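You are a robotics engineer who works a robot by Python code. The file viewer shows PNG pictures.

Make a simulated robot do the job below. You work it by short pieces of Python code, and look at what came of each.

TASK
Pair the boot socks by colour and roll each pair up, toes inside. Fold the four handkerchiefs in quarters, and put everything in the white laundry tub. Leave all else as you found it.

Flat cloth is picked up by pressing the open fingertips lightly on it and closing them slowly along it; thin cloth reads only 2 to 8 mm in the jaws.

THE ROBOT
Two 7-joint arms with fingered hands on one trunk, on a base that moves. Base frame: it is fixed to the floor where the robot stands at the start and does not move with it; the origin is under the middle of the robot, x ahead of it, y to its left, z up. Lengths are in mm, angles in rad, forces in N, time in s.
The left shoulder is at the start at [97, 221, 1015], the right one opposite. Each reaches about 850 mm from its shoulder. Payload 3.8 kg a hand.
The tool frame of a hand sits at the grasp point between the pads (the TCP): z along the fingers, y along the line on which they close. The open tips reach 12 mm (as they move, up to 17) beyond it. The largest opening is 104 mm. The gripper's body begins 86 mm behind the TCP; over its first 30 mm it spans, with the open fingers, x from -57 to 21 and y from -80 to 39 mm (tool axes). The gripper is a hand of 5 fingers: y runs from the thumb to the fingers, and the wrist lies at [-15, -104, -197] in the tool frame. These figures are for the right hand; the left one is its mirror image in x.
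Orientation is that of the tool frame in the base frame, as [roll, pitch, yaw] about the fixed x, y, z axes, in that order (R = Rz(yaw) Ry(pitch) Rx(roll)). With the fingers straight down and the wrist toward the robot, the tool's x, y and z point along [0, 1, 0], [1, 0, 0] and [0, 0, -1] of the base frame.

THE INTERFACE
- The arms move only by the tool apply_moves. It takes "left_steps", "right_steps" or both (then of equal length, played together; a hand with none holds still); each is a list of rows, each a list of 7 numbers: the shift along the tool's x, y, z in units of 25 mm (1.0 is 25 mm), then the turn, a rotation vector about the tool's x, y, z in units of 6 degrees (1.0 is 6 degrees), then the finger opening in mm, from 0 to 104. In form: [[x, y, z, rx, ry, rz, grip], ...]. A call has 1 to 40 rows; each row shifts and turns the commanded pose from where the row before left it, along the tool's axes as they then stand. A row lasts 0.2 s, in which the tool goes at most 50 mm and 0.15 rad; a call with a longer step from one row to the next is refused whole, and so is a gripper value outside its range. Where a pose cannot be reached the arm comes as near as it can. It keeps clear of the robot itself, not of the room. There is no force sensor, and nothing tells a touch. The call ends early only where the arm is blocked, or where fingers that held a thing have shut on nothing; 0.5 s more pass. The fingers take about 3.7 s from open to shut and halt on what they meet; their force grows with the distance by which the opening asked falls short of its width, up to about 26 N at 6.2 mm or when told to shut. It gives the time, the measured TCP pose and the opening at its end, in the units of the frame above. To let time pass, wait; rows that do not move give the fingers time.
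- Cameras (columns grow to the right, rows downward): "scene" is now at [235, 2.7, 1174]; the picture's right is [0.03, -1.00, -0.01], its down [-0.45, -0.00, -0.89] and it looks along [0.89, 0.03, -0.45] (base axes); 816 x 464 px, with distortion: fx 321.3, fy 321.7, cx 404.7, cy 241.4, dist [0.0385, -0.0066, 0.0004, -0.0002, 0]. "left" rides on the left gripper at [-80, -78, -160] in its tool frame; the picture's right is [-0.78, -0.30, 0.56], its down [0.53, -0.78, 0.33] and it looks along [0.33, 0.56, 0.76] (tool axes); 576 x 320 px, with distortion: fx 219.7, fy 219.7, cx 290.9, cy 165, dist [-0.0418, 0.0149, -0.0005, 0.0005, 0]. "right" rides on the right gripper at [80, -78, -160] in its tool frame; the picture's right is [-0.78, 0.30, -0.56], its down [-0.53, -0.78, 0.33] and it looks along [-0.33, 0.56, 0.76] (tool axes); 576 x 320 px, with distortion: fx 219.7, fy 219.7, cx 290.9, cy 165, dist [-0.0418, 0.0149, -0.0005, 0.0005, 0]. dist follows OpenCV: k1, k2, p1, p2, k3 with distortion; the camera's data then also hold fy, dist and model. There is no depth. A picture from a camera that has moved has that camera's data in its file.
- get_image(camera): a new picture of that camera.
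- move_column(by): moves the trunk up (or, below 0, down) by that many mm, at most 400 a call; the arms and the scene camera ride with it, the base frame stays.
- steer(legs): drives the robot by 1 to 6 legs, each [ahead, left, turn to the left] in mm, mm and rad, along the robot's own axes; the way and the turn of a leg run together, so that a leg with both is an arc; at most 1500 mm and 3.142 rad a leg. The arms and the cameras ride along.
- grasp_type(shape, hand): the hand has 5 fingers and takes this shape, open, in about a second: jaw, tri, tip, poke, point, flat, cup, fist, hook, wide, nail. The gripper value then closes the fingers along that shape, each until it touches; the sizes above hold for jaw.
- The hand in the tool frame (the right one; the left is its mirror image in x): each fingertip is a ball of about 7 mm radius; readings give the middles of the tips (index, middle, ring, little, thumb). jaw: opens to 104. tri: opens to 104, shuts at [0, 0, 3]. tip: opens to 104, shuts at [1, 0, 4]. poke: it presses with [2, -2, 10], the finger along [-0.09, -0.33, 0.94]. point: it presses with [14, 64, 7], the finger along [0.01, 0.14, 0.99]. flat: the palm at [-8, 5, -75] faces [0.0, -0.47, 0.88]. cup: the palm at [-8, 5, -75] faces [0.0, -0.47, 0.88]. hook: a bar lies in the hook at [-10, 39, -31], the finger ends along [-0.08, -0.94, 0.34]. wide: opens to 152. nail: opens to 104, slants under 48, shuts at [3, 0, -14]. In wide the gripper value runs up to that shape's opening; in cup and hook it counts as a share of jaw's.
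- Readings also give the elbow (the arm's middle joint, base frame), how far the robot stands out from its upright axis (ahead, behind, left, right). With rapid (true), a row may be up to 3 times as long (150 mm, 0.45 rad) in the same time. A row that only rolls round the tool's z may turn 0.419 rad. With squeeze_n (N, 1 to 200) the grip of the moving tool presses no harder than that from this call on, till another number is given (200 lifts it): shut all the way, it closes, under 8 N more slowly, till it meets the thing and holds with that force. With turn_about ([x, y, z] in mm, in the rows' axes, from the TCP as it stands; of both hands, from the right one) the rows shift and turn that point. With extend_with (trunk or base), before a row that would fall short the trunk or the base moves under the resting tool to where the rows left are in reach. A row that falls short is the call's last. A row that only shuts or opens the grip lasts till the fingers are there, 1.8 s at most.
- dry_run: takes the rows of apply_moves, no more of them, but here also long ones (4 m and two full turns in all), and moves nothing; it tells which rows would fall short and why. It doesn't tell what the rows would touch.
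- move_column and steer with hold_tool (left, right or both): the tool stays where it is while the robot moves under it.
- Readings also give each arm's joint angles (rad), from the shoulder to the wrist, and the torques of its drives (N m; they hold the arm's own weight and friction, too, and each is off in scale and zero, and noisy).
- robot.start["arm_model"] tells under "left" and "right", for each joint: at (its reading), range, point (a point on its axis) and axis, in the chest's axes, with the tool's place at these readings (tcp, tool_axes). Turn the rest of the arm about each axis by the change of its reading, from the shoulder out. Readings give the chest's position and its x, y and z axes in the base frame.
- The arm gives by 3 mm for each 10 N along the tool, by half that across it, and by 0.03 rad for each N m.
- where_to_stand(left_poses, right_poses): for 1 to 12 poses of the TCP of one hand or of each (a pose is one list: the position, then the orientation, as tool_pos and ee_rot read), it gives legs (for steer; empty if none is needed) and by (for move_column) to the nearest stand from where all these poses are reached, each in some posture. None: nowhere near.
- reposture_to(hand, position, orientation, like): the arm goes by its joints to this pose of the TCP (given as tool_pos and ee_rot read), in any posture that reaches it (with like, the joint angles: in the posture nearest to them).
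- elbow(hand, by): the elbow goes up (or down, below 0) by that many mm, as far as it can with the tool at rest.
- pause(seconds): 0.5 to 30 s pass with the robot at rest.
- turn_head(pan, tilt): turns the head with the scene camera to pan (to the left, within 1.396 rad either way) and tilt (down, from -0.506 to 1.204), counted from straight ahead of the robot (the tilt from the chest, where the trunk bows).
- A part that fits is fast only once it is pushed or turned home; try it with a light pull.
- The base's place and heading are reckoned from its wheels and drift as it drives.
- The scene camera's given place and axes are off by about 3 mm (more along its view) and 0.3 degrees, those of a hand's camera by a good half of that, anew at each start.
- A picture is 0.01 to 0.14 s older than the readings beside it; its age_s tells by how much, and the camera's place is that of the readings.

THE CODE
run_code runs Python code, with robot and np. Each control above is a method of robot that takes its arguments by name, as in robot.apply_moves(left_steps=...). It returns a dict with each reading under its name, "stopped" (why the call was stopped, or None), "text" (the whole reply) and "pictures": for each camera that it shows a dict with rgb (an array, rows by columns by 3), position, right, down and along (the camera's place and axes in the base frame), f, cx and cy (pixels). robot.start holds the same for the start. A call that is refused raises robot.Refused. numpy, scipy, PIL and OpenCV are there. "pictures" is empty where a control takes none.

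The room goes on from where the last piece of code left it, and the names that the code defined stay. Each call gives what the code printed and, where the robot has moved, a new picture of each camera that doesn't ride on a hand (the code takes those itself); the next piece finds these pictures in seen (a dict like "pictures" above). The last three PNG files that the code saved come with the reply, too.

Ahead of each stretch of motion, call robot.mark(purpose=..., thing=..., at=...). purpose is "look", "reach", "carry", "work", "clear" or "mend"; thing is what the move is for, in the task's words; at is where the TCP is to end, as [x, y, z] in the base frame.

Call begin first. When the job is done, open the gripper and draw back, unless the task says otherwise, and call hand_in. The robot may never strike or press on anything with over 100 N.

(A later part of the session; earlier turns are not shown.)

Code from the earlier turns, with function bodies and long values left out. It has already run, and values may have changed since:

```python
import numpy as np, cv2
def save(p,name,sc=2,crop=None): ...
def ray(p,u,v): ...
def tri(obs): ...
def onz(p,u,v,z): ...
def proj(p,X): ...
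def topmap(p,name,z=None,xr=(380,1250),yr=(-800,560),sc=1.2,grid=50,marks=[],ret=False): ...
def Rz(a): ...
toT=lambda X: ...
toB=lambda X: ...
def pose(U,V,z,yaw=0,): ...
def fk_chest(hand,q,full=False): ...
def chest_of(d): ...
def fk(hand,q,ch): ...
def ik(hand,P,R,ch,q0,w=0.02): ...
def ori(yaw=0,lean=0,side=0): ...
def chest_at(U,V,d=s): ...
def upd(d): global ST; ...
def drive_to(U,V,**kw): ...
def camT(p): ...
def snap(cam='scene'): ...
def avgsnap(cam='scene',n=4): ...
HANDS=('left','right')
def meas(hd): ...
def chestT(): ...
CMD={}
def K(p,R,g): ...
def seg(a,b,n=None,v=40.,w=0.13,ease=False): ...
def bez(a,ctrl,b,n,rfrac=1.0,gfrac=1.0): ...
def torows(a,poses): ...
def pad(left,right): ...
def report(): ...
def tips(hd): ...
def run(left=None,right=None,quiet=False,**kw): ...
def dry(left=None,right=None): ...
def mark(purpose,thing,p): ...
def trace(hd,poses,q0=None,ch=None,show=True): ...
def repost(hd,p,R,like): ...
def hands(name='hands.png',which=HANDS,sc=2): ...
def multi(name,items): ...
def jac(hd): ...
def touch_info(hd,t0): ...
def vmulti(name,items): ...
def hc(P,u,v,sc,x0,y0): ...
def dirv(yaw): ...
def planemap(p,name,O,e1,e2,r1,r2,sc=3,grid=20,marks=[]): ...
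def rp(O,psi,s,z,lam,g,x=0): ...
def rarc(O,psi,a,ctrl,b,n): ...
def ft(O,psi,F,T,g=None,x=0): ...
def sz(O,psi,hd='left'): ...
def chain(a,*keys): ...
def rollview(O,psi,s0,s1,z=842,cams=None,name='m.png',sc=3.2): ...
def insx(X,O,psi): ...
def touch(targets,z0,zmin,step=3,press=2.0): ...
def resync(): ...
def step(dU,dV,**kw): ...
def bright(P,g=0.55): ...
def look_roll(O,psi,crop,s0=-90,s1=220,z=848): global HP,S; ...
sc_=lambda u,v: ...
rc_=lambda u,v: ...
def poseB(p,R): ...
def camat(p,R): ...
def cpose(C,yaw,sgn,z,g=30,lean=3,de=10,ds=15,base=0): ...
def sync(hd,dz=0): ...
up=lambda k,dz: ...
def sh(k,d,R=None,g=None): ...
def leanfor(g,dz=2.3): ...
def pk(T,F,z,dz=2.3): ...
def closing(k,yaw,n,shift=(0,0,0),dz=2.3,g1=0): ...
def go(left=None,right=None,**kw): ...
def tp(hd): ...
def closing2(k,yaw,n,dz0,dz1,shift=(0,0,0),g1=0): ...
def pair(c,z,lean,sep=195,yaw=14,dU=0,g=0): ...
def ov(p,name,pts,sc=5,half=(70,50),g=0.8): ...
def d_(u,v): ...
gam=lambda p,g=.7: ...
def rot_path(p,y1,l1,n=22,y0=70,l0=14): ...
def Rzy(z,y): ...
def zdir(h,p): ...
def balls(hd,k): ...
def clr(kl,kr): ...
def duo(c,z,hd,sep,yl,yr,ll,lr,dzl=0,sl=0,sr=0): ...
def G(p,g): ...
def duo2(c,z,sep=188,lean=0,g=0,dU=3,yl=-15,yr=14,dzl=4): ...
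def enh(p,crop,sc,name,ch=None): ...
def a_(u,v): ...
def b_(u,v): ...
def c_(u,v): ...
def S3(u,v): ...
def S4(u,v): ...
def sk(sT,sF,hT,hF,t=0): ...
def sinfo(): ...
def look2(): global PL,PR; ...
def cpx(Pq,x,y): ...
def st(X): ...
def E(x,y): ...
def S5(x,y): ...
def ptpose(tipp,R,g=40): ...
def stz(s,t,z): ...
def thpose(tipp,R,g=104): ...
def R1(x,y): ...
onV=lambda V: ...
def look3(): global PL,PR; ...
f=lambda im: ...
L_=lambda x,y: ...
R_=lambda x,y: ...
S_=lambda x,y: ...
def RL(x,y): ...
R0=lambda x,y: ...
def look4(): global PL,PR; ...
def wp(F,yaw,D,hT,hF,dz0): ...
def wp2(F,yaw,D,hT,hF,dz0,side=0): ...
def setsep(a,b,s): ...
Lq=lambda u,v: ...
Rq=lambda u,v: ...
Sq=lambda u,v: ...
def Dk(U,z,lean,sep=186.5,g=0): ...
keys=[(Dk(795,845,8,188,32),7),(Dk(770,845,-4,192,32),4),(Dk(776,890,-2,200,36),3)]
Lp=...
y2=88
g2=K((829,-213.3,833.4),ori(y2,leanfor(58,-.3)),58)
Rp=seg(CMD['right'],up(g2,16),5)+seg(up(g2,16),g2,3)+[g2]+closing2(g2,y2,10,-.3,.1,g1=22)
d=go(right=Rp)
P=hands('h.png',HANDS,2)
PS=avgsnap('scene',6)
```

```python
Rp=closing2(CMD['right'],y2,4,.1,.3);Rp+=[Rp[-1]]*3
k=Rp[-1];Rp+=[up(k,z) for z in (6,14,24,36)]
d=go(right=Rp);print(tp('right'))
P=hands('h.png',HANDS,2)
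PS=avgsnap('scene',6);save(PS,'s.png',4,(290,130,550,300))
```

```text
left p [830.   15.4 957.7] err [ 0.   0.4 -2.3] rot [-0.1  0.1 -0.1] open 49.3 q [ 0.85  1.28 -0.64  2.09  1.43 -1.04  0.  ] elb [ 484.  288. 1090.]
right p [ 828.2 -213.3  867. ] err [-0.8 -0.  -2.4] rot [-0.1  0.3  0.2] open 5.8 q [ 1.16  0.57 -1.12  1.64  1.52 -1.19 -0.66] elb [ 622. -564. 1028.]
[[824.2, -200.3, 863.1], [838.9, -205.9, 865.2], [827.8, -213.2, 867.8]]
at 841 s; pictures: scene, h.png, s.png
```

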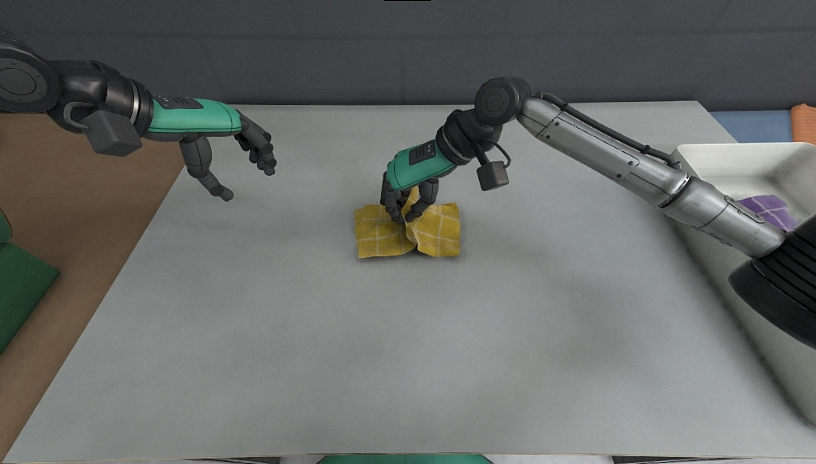

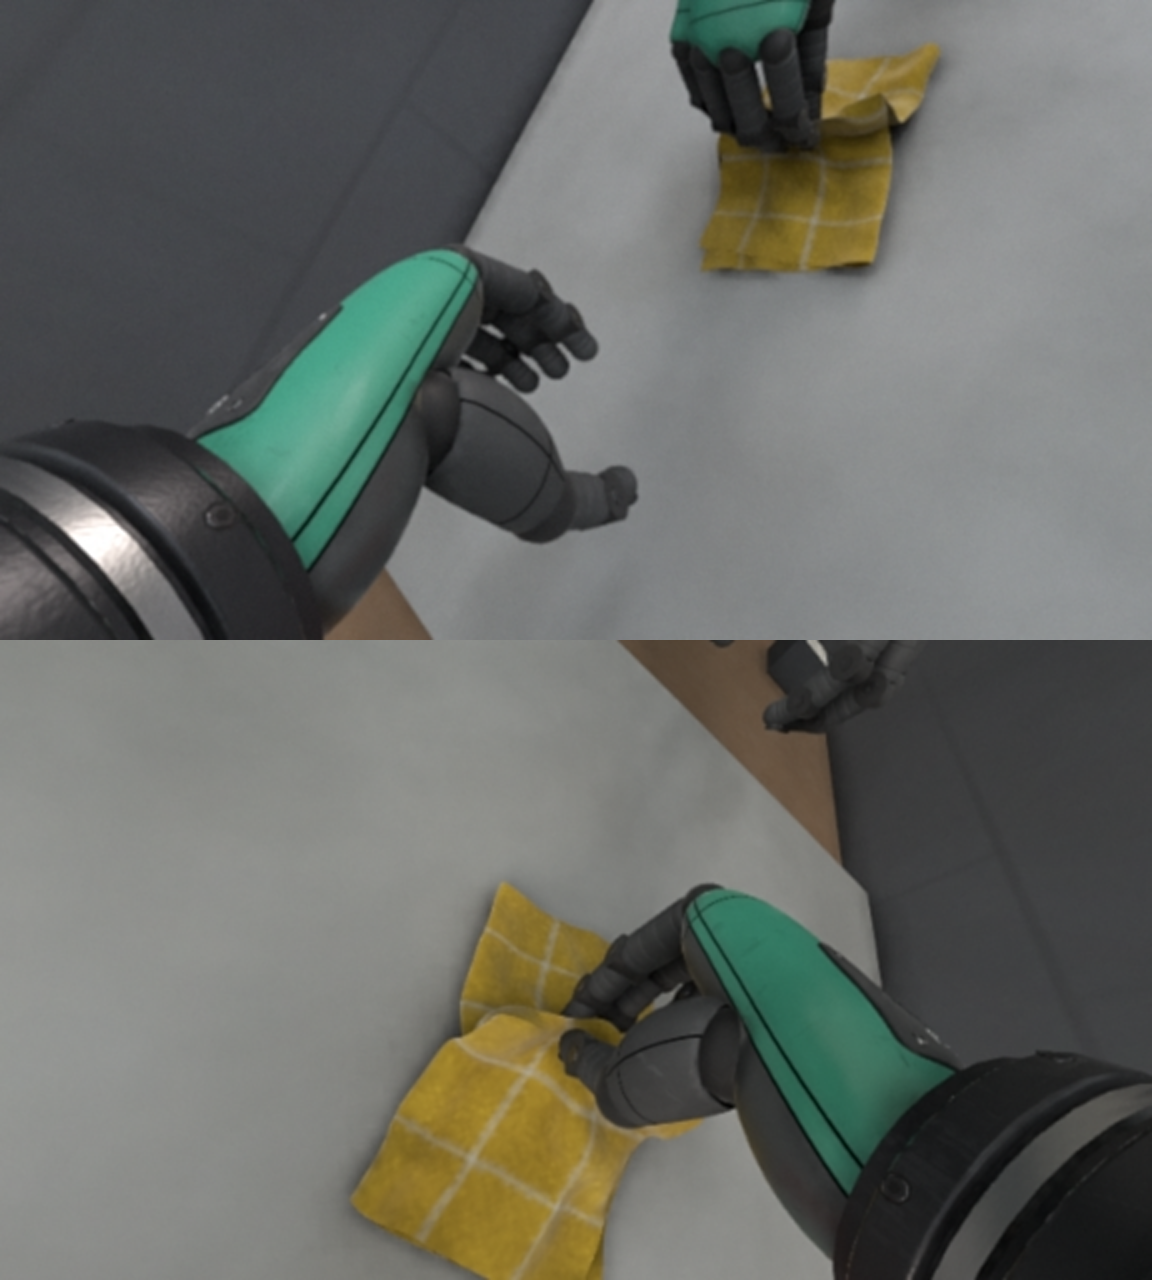

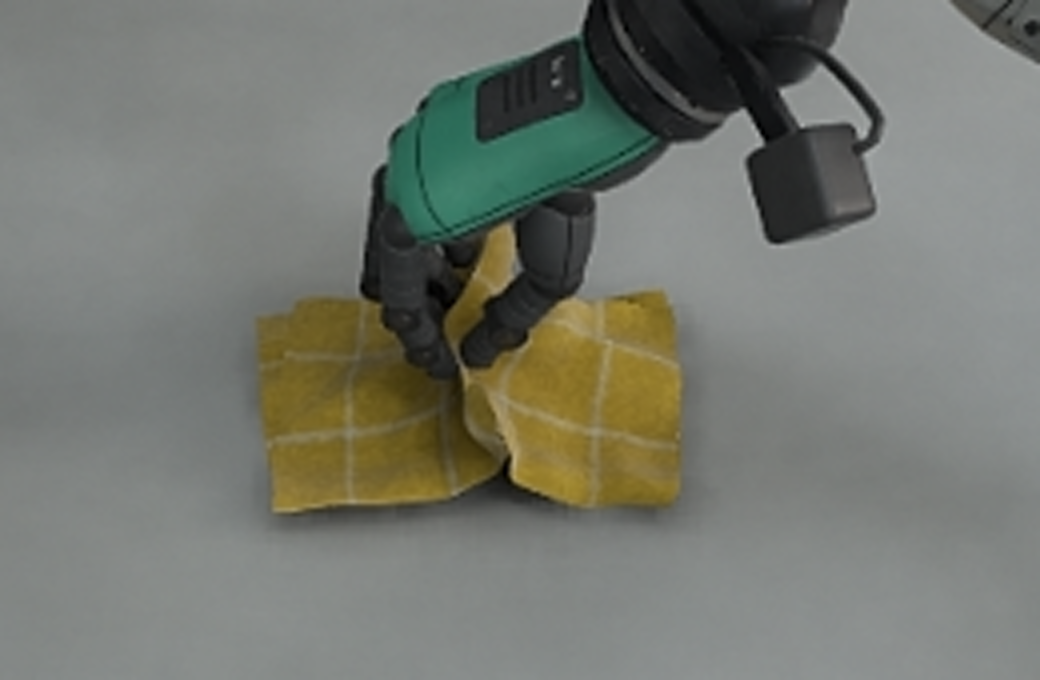

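```python
PL=avgsnap('left',8);PR=avgsnap('right',8);PS=avgsnap('scene',8)
enh(PL,(330,10,490,150),8,'l.png');enh(PR,(160,110,380,320),5,'r.png');enh(PS,(345,175,475,270),9,'s.png')
```

```text
at 841 s; pictures: l.png, r.png, s.png
```

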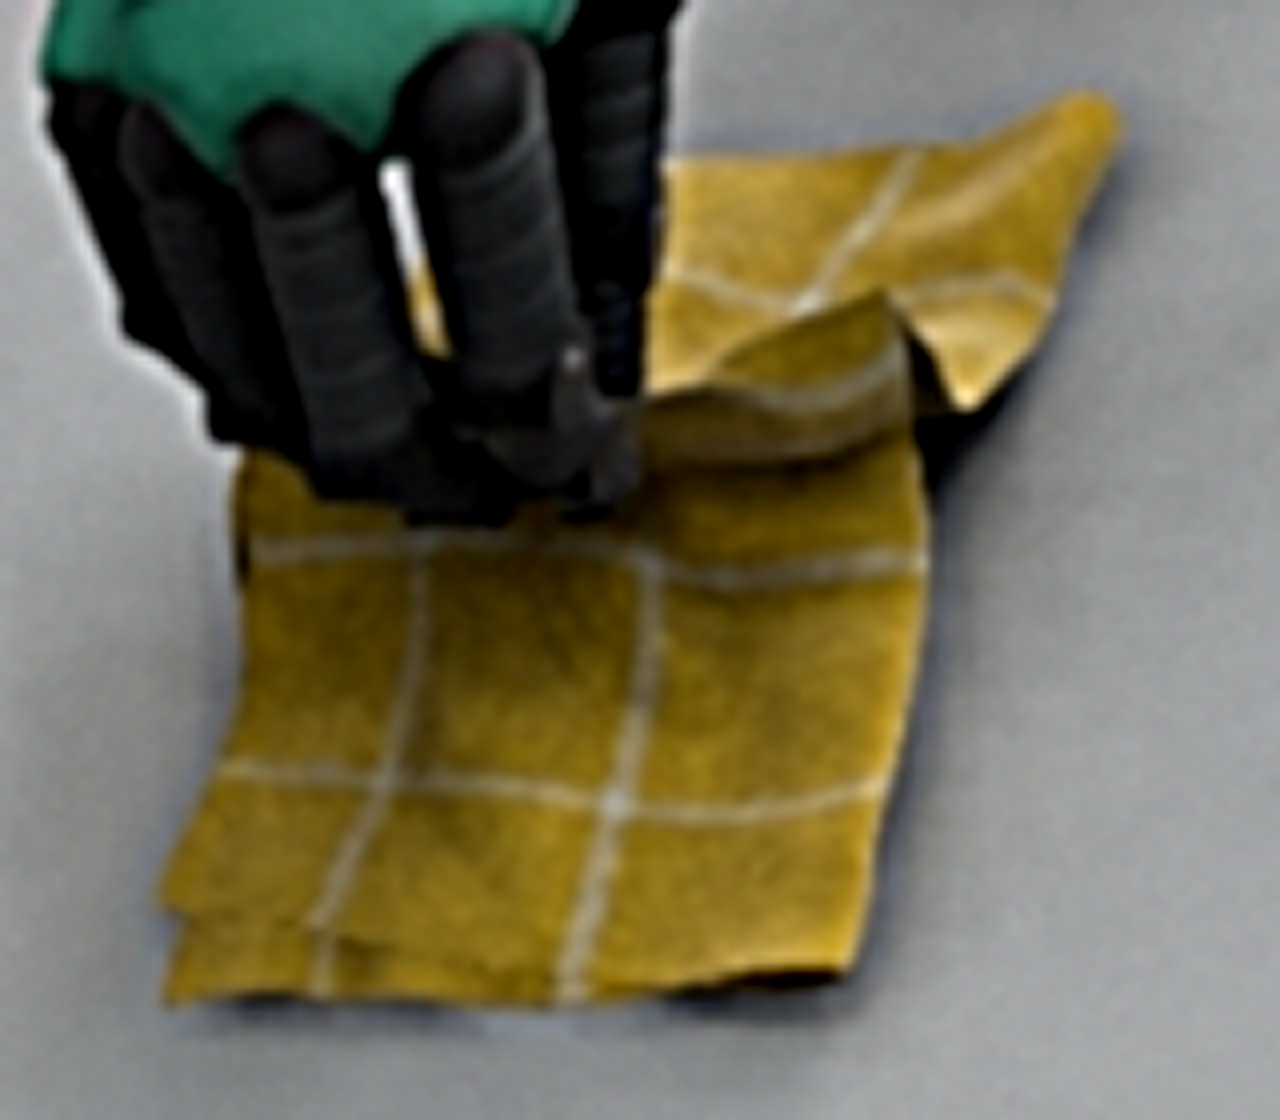

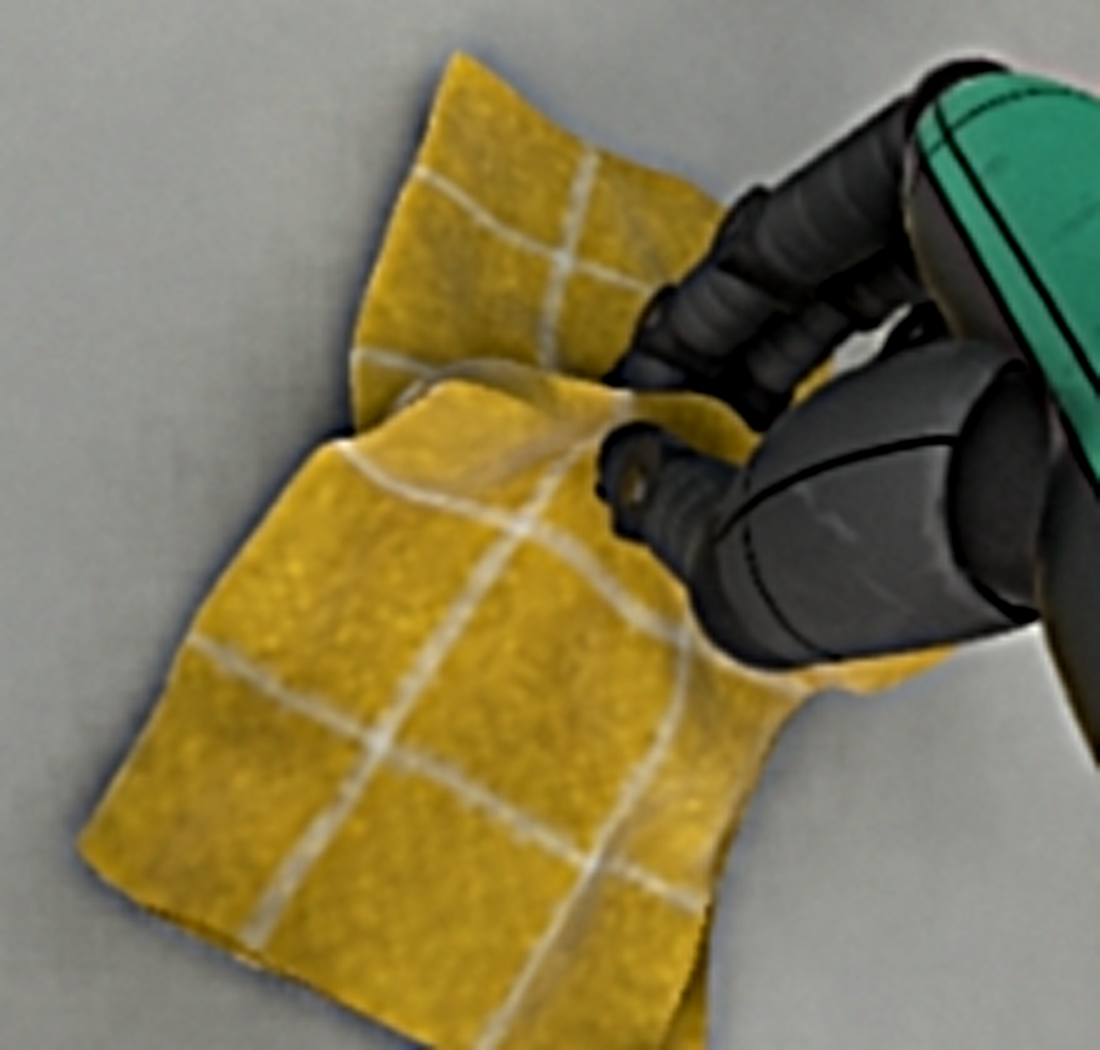

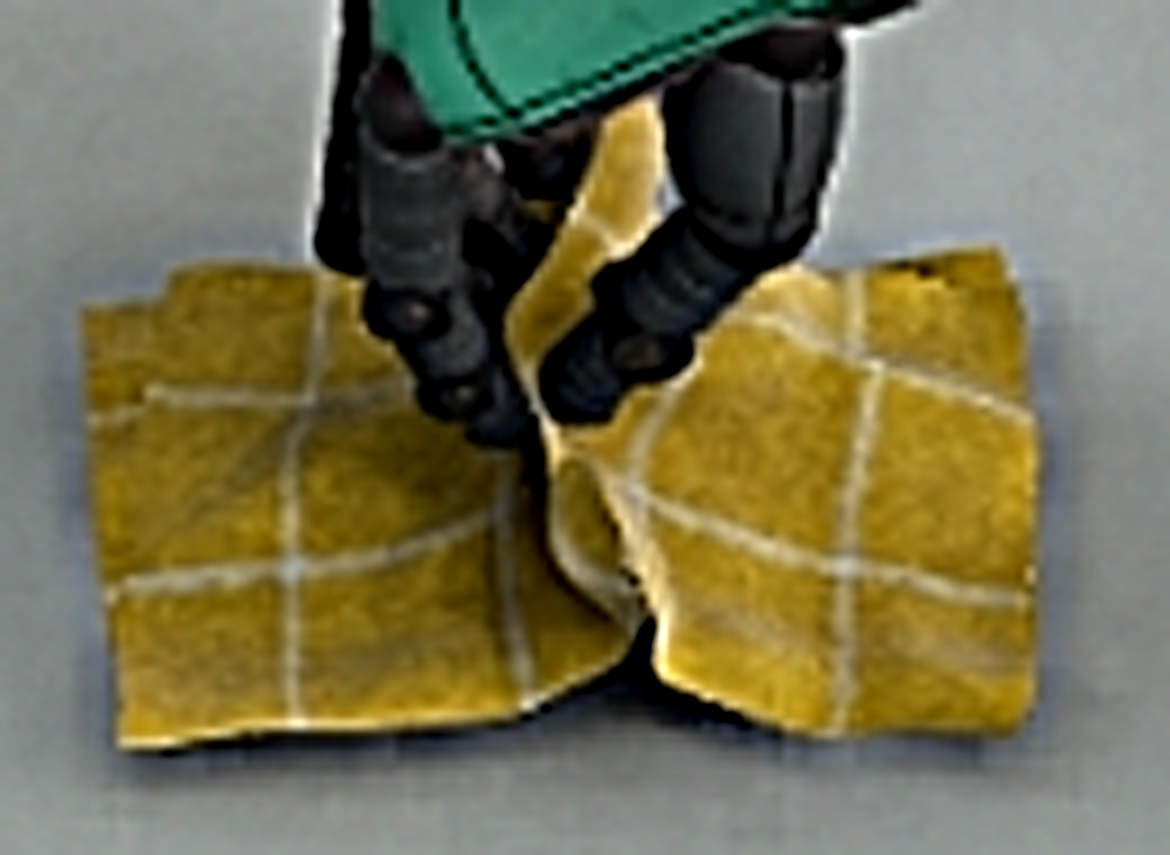

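```python
k=CMD['right']
d=go(right=[up(k,z) for z in (8,18,28)])
PL=avgsnap('left',6);PR=avgsnap('right',6);PS=avgsnap('scene',6)
enh(PL,(330,10,490,150),7,'l.png');enh(PR,(160,110,380,320),5,'r.png');enh(PS,(345,165,475,270),8,'s.png')
```

```text
left p [830.1  15.3 957.8] err [ 0.1  0.3 -2.2] rot [-0.1  0.1 -0.1] open 49.3 q [ 0.86  1.28 -0.64  2.09  1.43 -1.05  0.  ] elb [ 484.  288. 1089.]
right p [ 828.8 -213.8  895.5] err [-0.2 -0.5 -1.9] rot [-0.1  0.3  0.2] open 5.8 q [ 1.22  0.58 -1.12  1.66  1.56 -1.22 -0.63] elb [ 629. -567. 1041.]
at 842 s; pictures: scene, l.png, r.png, s.png
```

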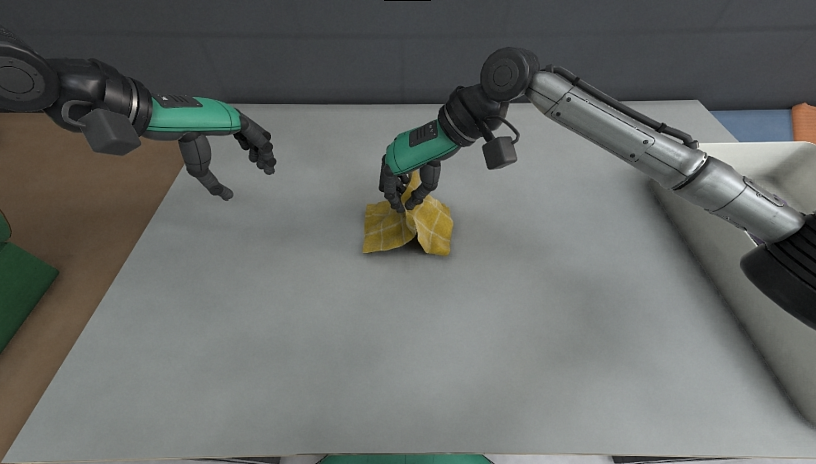

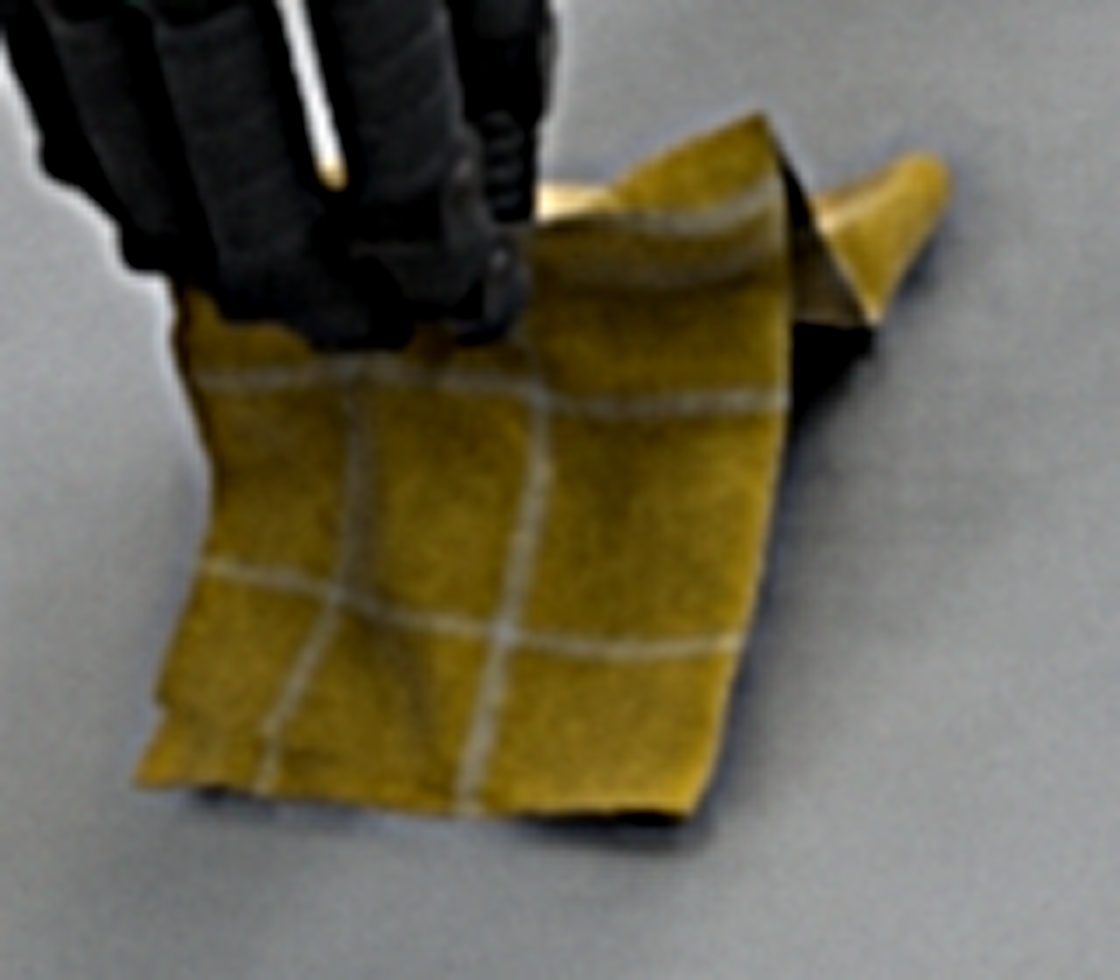

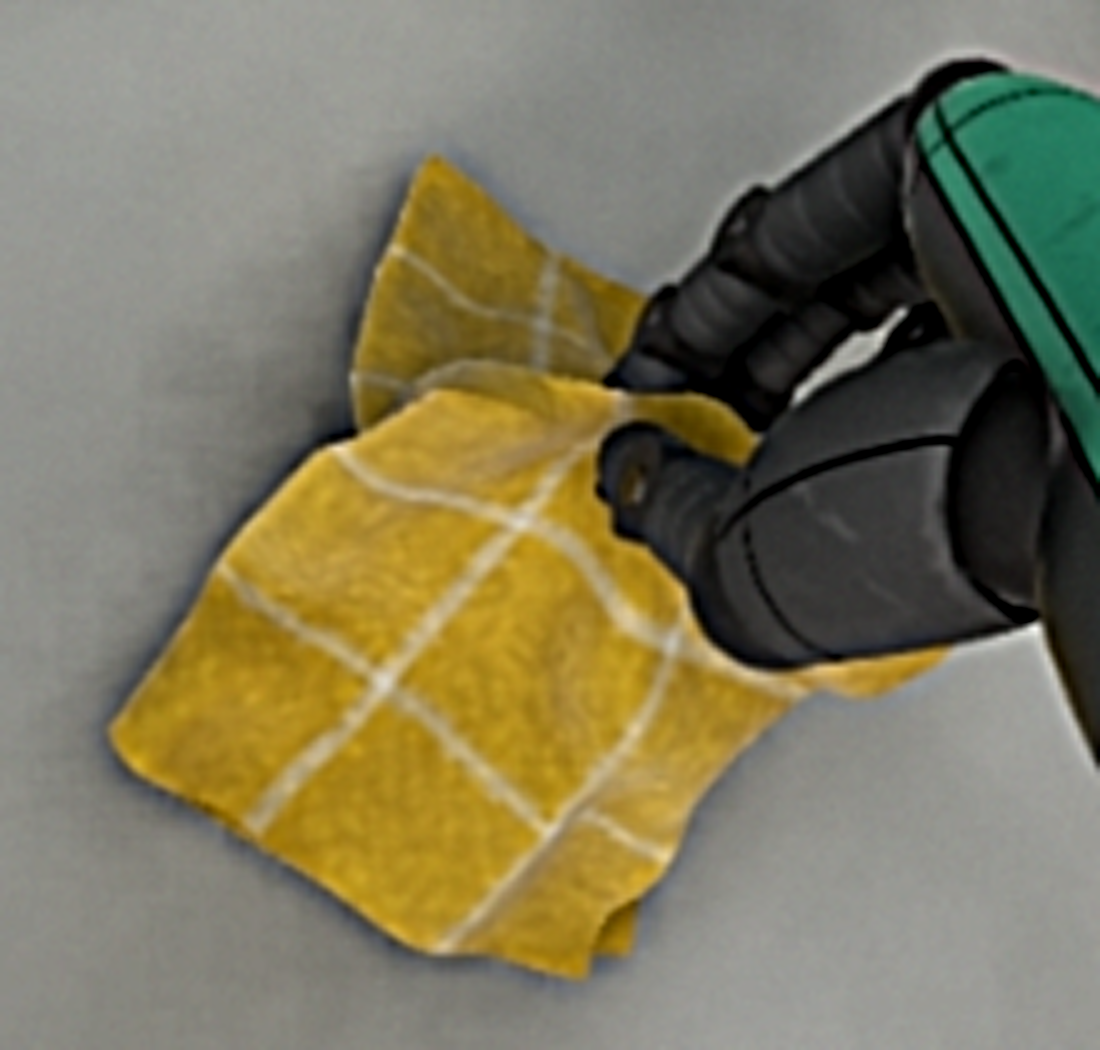

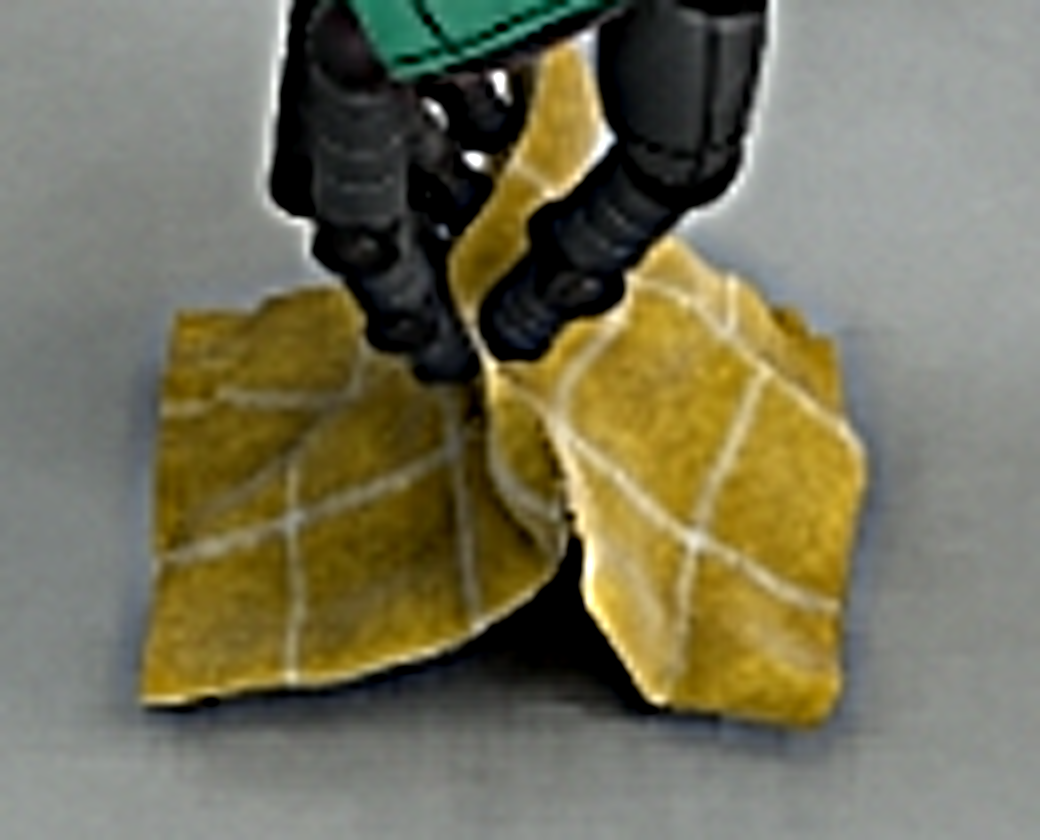

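```python
k=CMD['right']
mark('carry','yellow handkerchief',(902,-788,1025))
d=go(right=seg(k,K((832,-225,992),ori(88,0),0),8))
PL=avgsnap('left',6);PR=avgsnap('right',6);PS=avgsnap('scene',6)
enh(PL,(300,0,490,150),6,'l.png');enh(PR,(160,110,380,320),5,'r.png');enh(PS,(345,100,495,240),6,'s.png')
```

```text
left p [830.   15.4 957.6] err [ 0.   0.4 -2.4] rot [-0.1  0.1 -0.1] open 49.3 q [ 0.86  1.28 -0.64  2.09  1.43 -1.05  0.  ] elb [ 484.  288. 1089.]
right p [ 831.9 -224.7  989.6] err [-0.1  0.3 -2.4] rot [0.2 0.3 0.1] open 5.8 q [ 1.36  0.57 -1.02  1.66  1.65 -1.39 -0.55] elb [ 642. -566. 1077.]
at 844 s; pictures: scene, l.png, r.png, s.png
```

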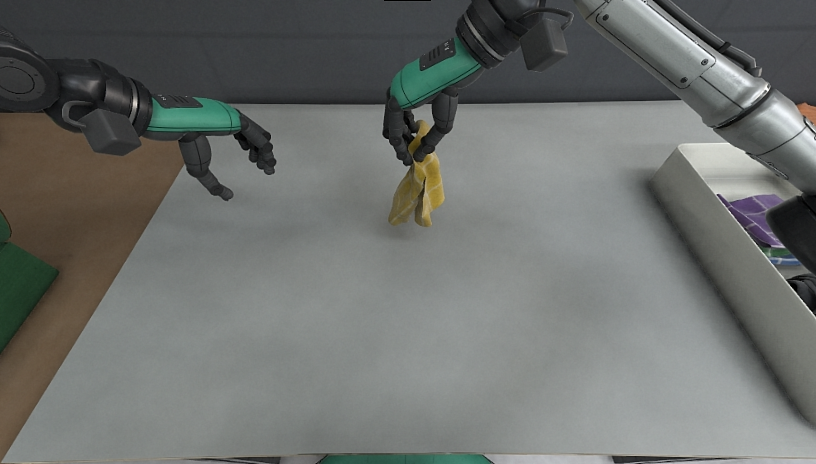

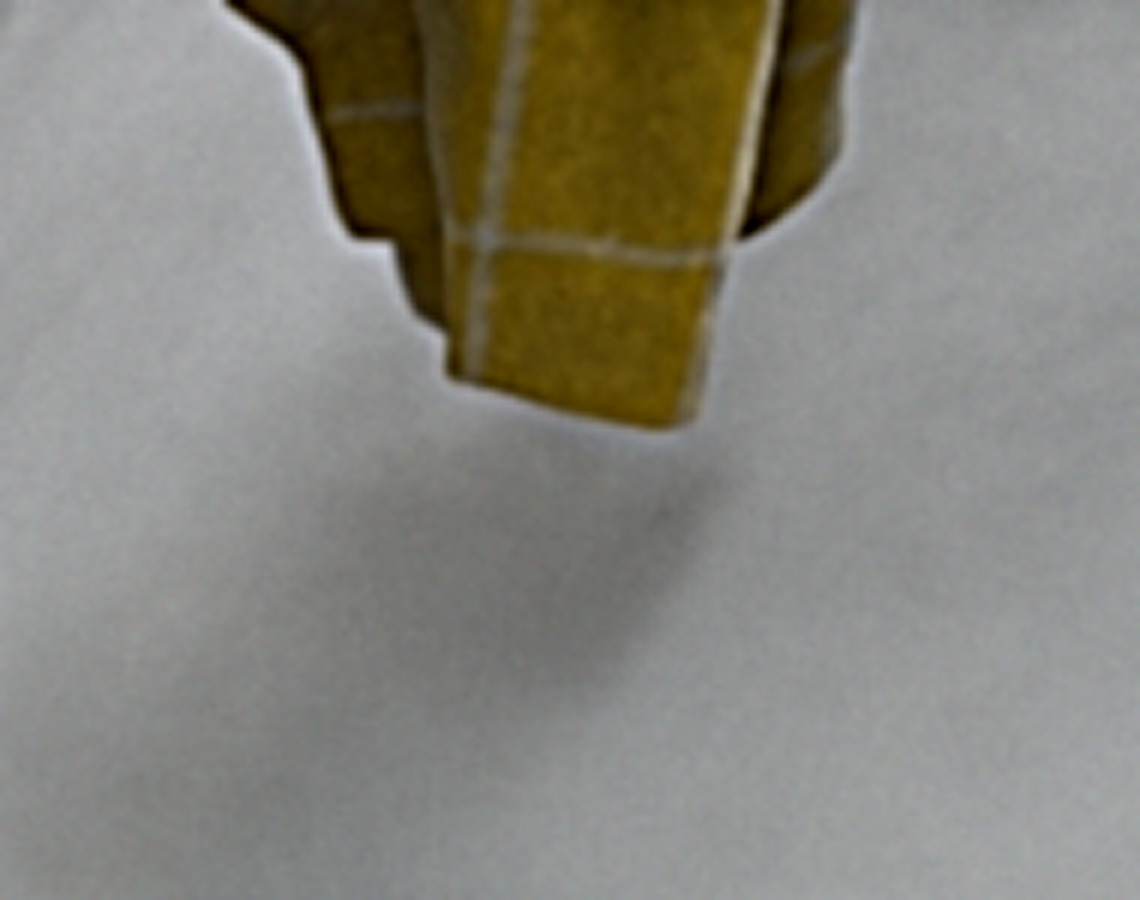

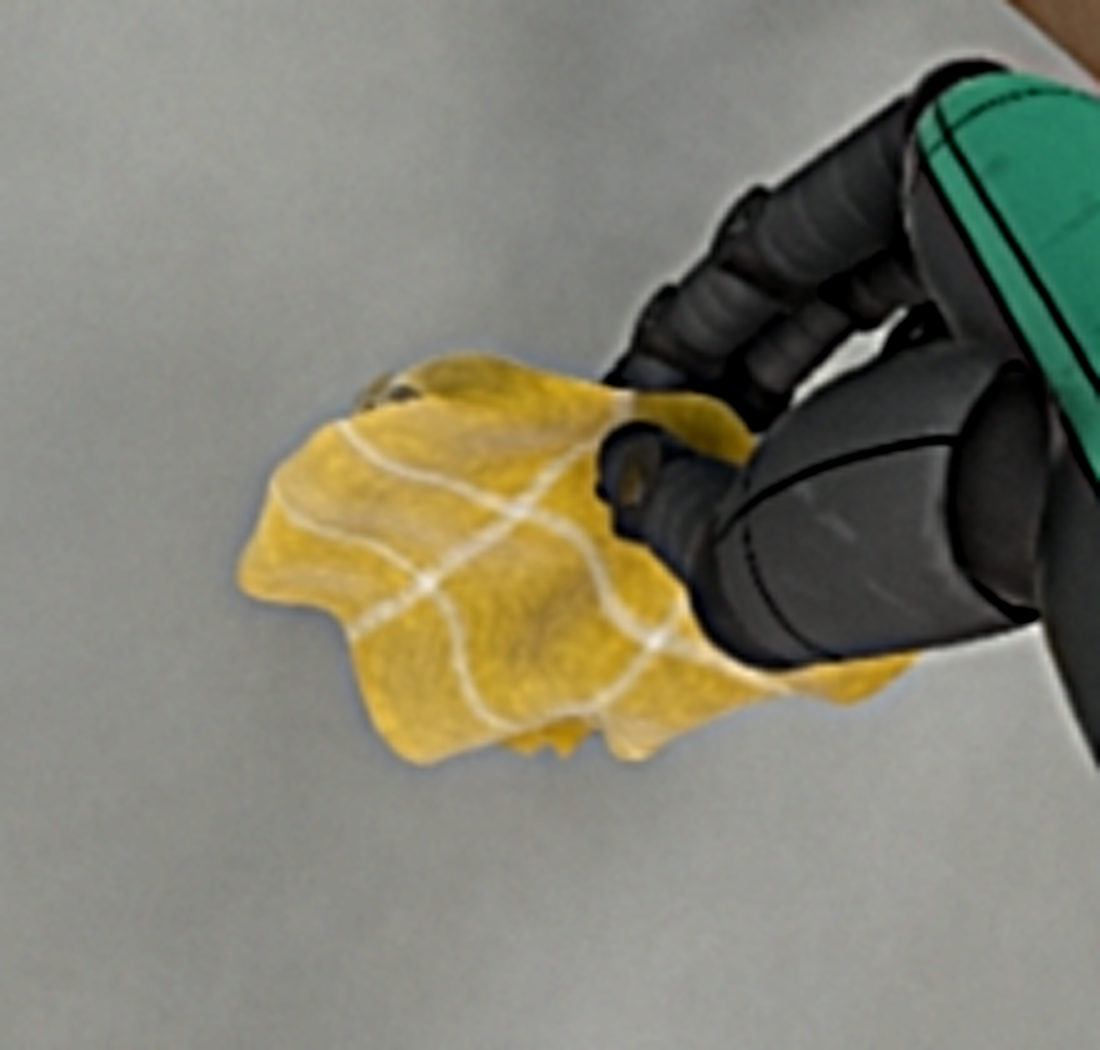

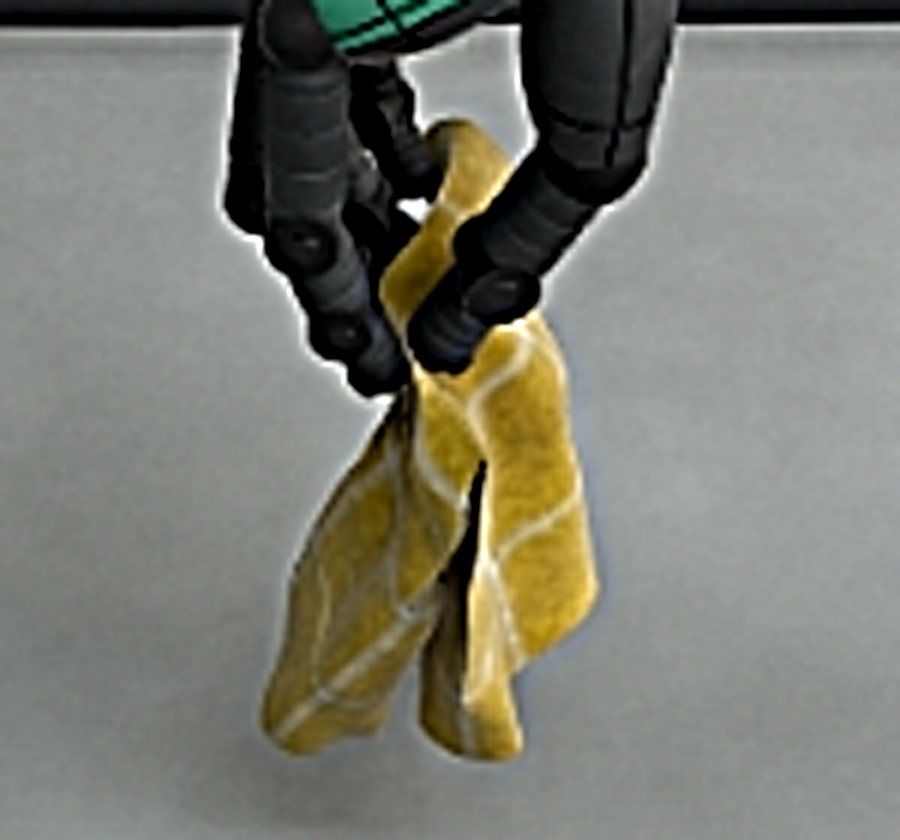

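```python
Rp=bez(CMD['right'],[(850,-480,1090),(905,-780,1112)],K((902,-788,1028),ori(0,30),0),20)
print([(round(k[0][1]),round(k[0][2])) for k in Rp])
d=go(right=Rp)
PR=avgsnap('right',6);PS=avgsnap('scene',6)
save(PR,'r.png',2);save(PS,'s.png',5,(616,90,816,330))
```

```text
[(-253, 1002), (-281, 1012), (-310, 1021), (-338, 1030), (-367, 1038), (-396, 1045), (-425, 1052), (-454, 1058), (-483, 1064), (-512, 1068), (-542, 1073), (-571, 1076), (-601, 1078), (-630, 1080), (-660, 1080), (-689, 1078), (-719, 1075), (-747, 1067), (-774, 1053), (-788, 1028)]
left p [829.9  15.4 957.7] err [-0.1  0.4 -2.3] rot [-0.1  0.1 -0.1] open 49.3 q [ 0.86  1.28 -0.64  2.09  1.43 -1.05  0.  ] elb [ 484.  288. 1089.]
right p [ 902.6 -787.8 1025.6] err [ 0.6  0.2 -2.4] rot [-0.3  0.1 -0. ] open 5.8 q [ 0.95  1.69 -0.91  1.51  2.11 -0.35 -0.49] elb [ 396. -720. 1172.]
at 849 s; pictures: scene, r.png, s.png
```

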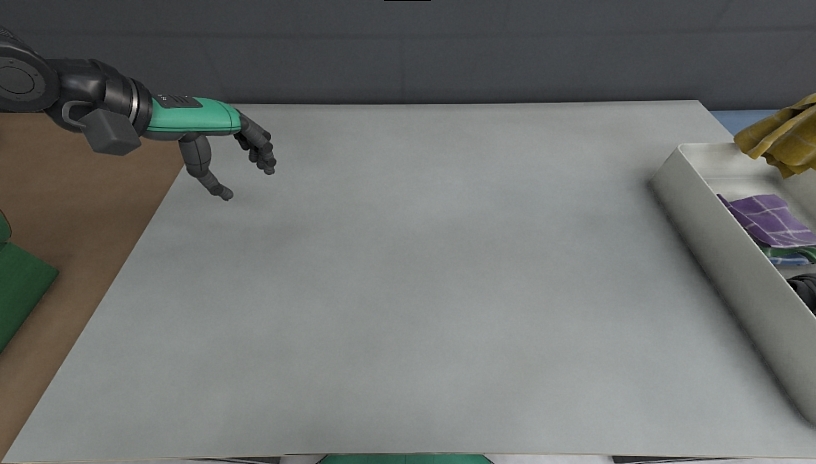

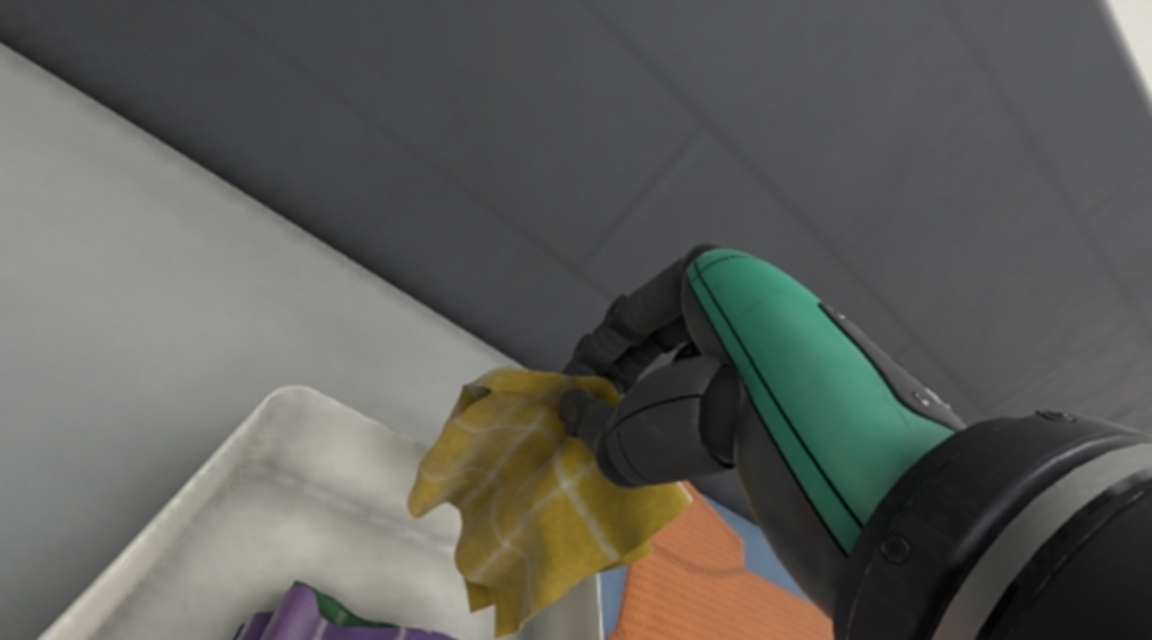

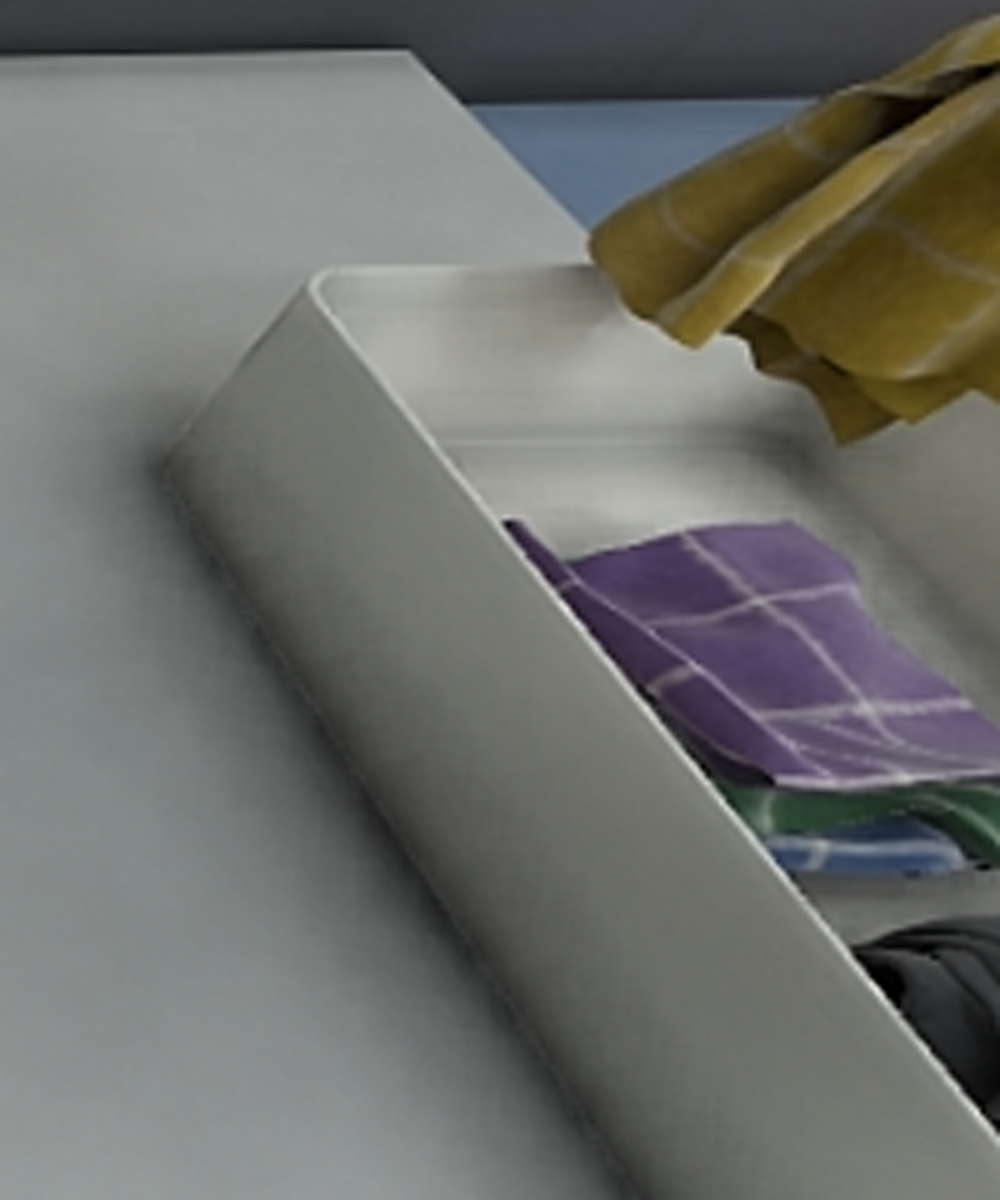

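```python
Rq=lambda u,v:(PR,u/2,v/2);Sq=lambda u,v:(PS,616+u/5,90+v/5)
for nm,o in [('low corner',[Rq(498,636),Sq(840,443)]),('low corner b',[Rq(498,636),Sq(912,422)]),('left low',[Rq(413,515),Sq(695,345)]),('r1 end',[Rq(472,582),Sq(895,380)]),('purple peak',[Rq(300,583),Sq(510,520)]),('rim corner',[Rq(290,390),Sq(320,272)])]:
    X,e_=tri(o);print(nm,X.round(1),e_)
for nm,a,z in [('floor far',Sq(600,440),830),('floor far R',Rq(350,505),830),('floor farleft R',Rq(245,470),830),('purple far',Sq(690,530),868),('purple far right',Sq(795,522),868),('purple near',Sq(900,782),872),('purple near left',Sq(780,783),872),('blue near',Sq(900,872),832)]:
    print(nm,np.round(onz(*a,z),0))
```

```text
low corner [ 885.6 -843.4  888.9] [8.6, 8.6]
low corner b [ 870.7 -830.   913.6] [6.3, 6.3]
left low [ 899.1 -766.8  926.3] [1.0, 1.0]
r1 end [ 873.5 -802.4  933.9] [0.5, 0.5]
purple peak [ 877.8 -740.2  871.5] [0.1, 0.1]
rim corner [ 946.9 -682.2  916.4] [3.8, 3.8]
floor far [ 961. -853.  830.]
floor far R [ 954. -751.  830.]
floor farleft R [ 947. -684.  830.]
purple far [ 876. -800.  868.]
purple far right [ 879. -836.  868.]
purple near [ 769. -789.  872.]
purple near left [ 768. -755.  872.]
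blue near [ 762. -822.  832.]
at 849 s; pictures: none, as the robot has not moved
```

```python
V=-777
keys=[(K((922,V,1003),ori(0,30),0),3),(K((921,V,974),ori(0,30),0),3),(K((876,V,944),ori(0,29),0),4),(K((826,V,916),ori(0,27),0),4),(K((783,V,898),ori(0,25),0),4)]
Rp=chain(CMD['right'],*keys)
mark('carry','yellow handkerchief',Rp[-1][0])
d=go(right=Rp)
PR=avgsnap('right',6);PS=avgsnap('scene',6)
save(PR,'r.png',2);save(PS,'s.png',5,(616,90,816,330))
```

```text
left p [830.   15.3 957.6] err [-0.   0.3 -2.4] rot [-0.1  0.1 -0.1] open 49.3 q [ 0.86  1.28 -0.64  2.09  1.43 -1.05  0.  ] elb [ 484.  288. 1089.]
right p [ 783.1 -777.8  896.8] err [ 0.1 -0.8 -1.2] rot [ 0.1  0.5 -0.1] open 5.8 q [ 1.6   1.95 -1.83  1.78  2.4  -0.21 -0.94] elb [ 311. -708. 1152.]
at 854 s; pictures: scene, r.png, s.png
```

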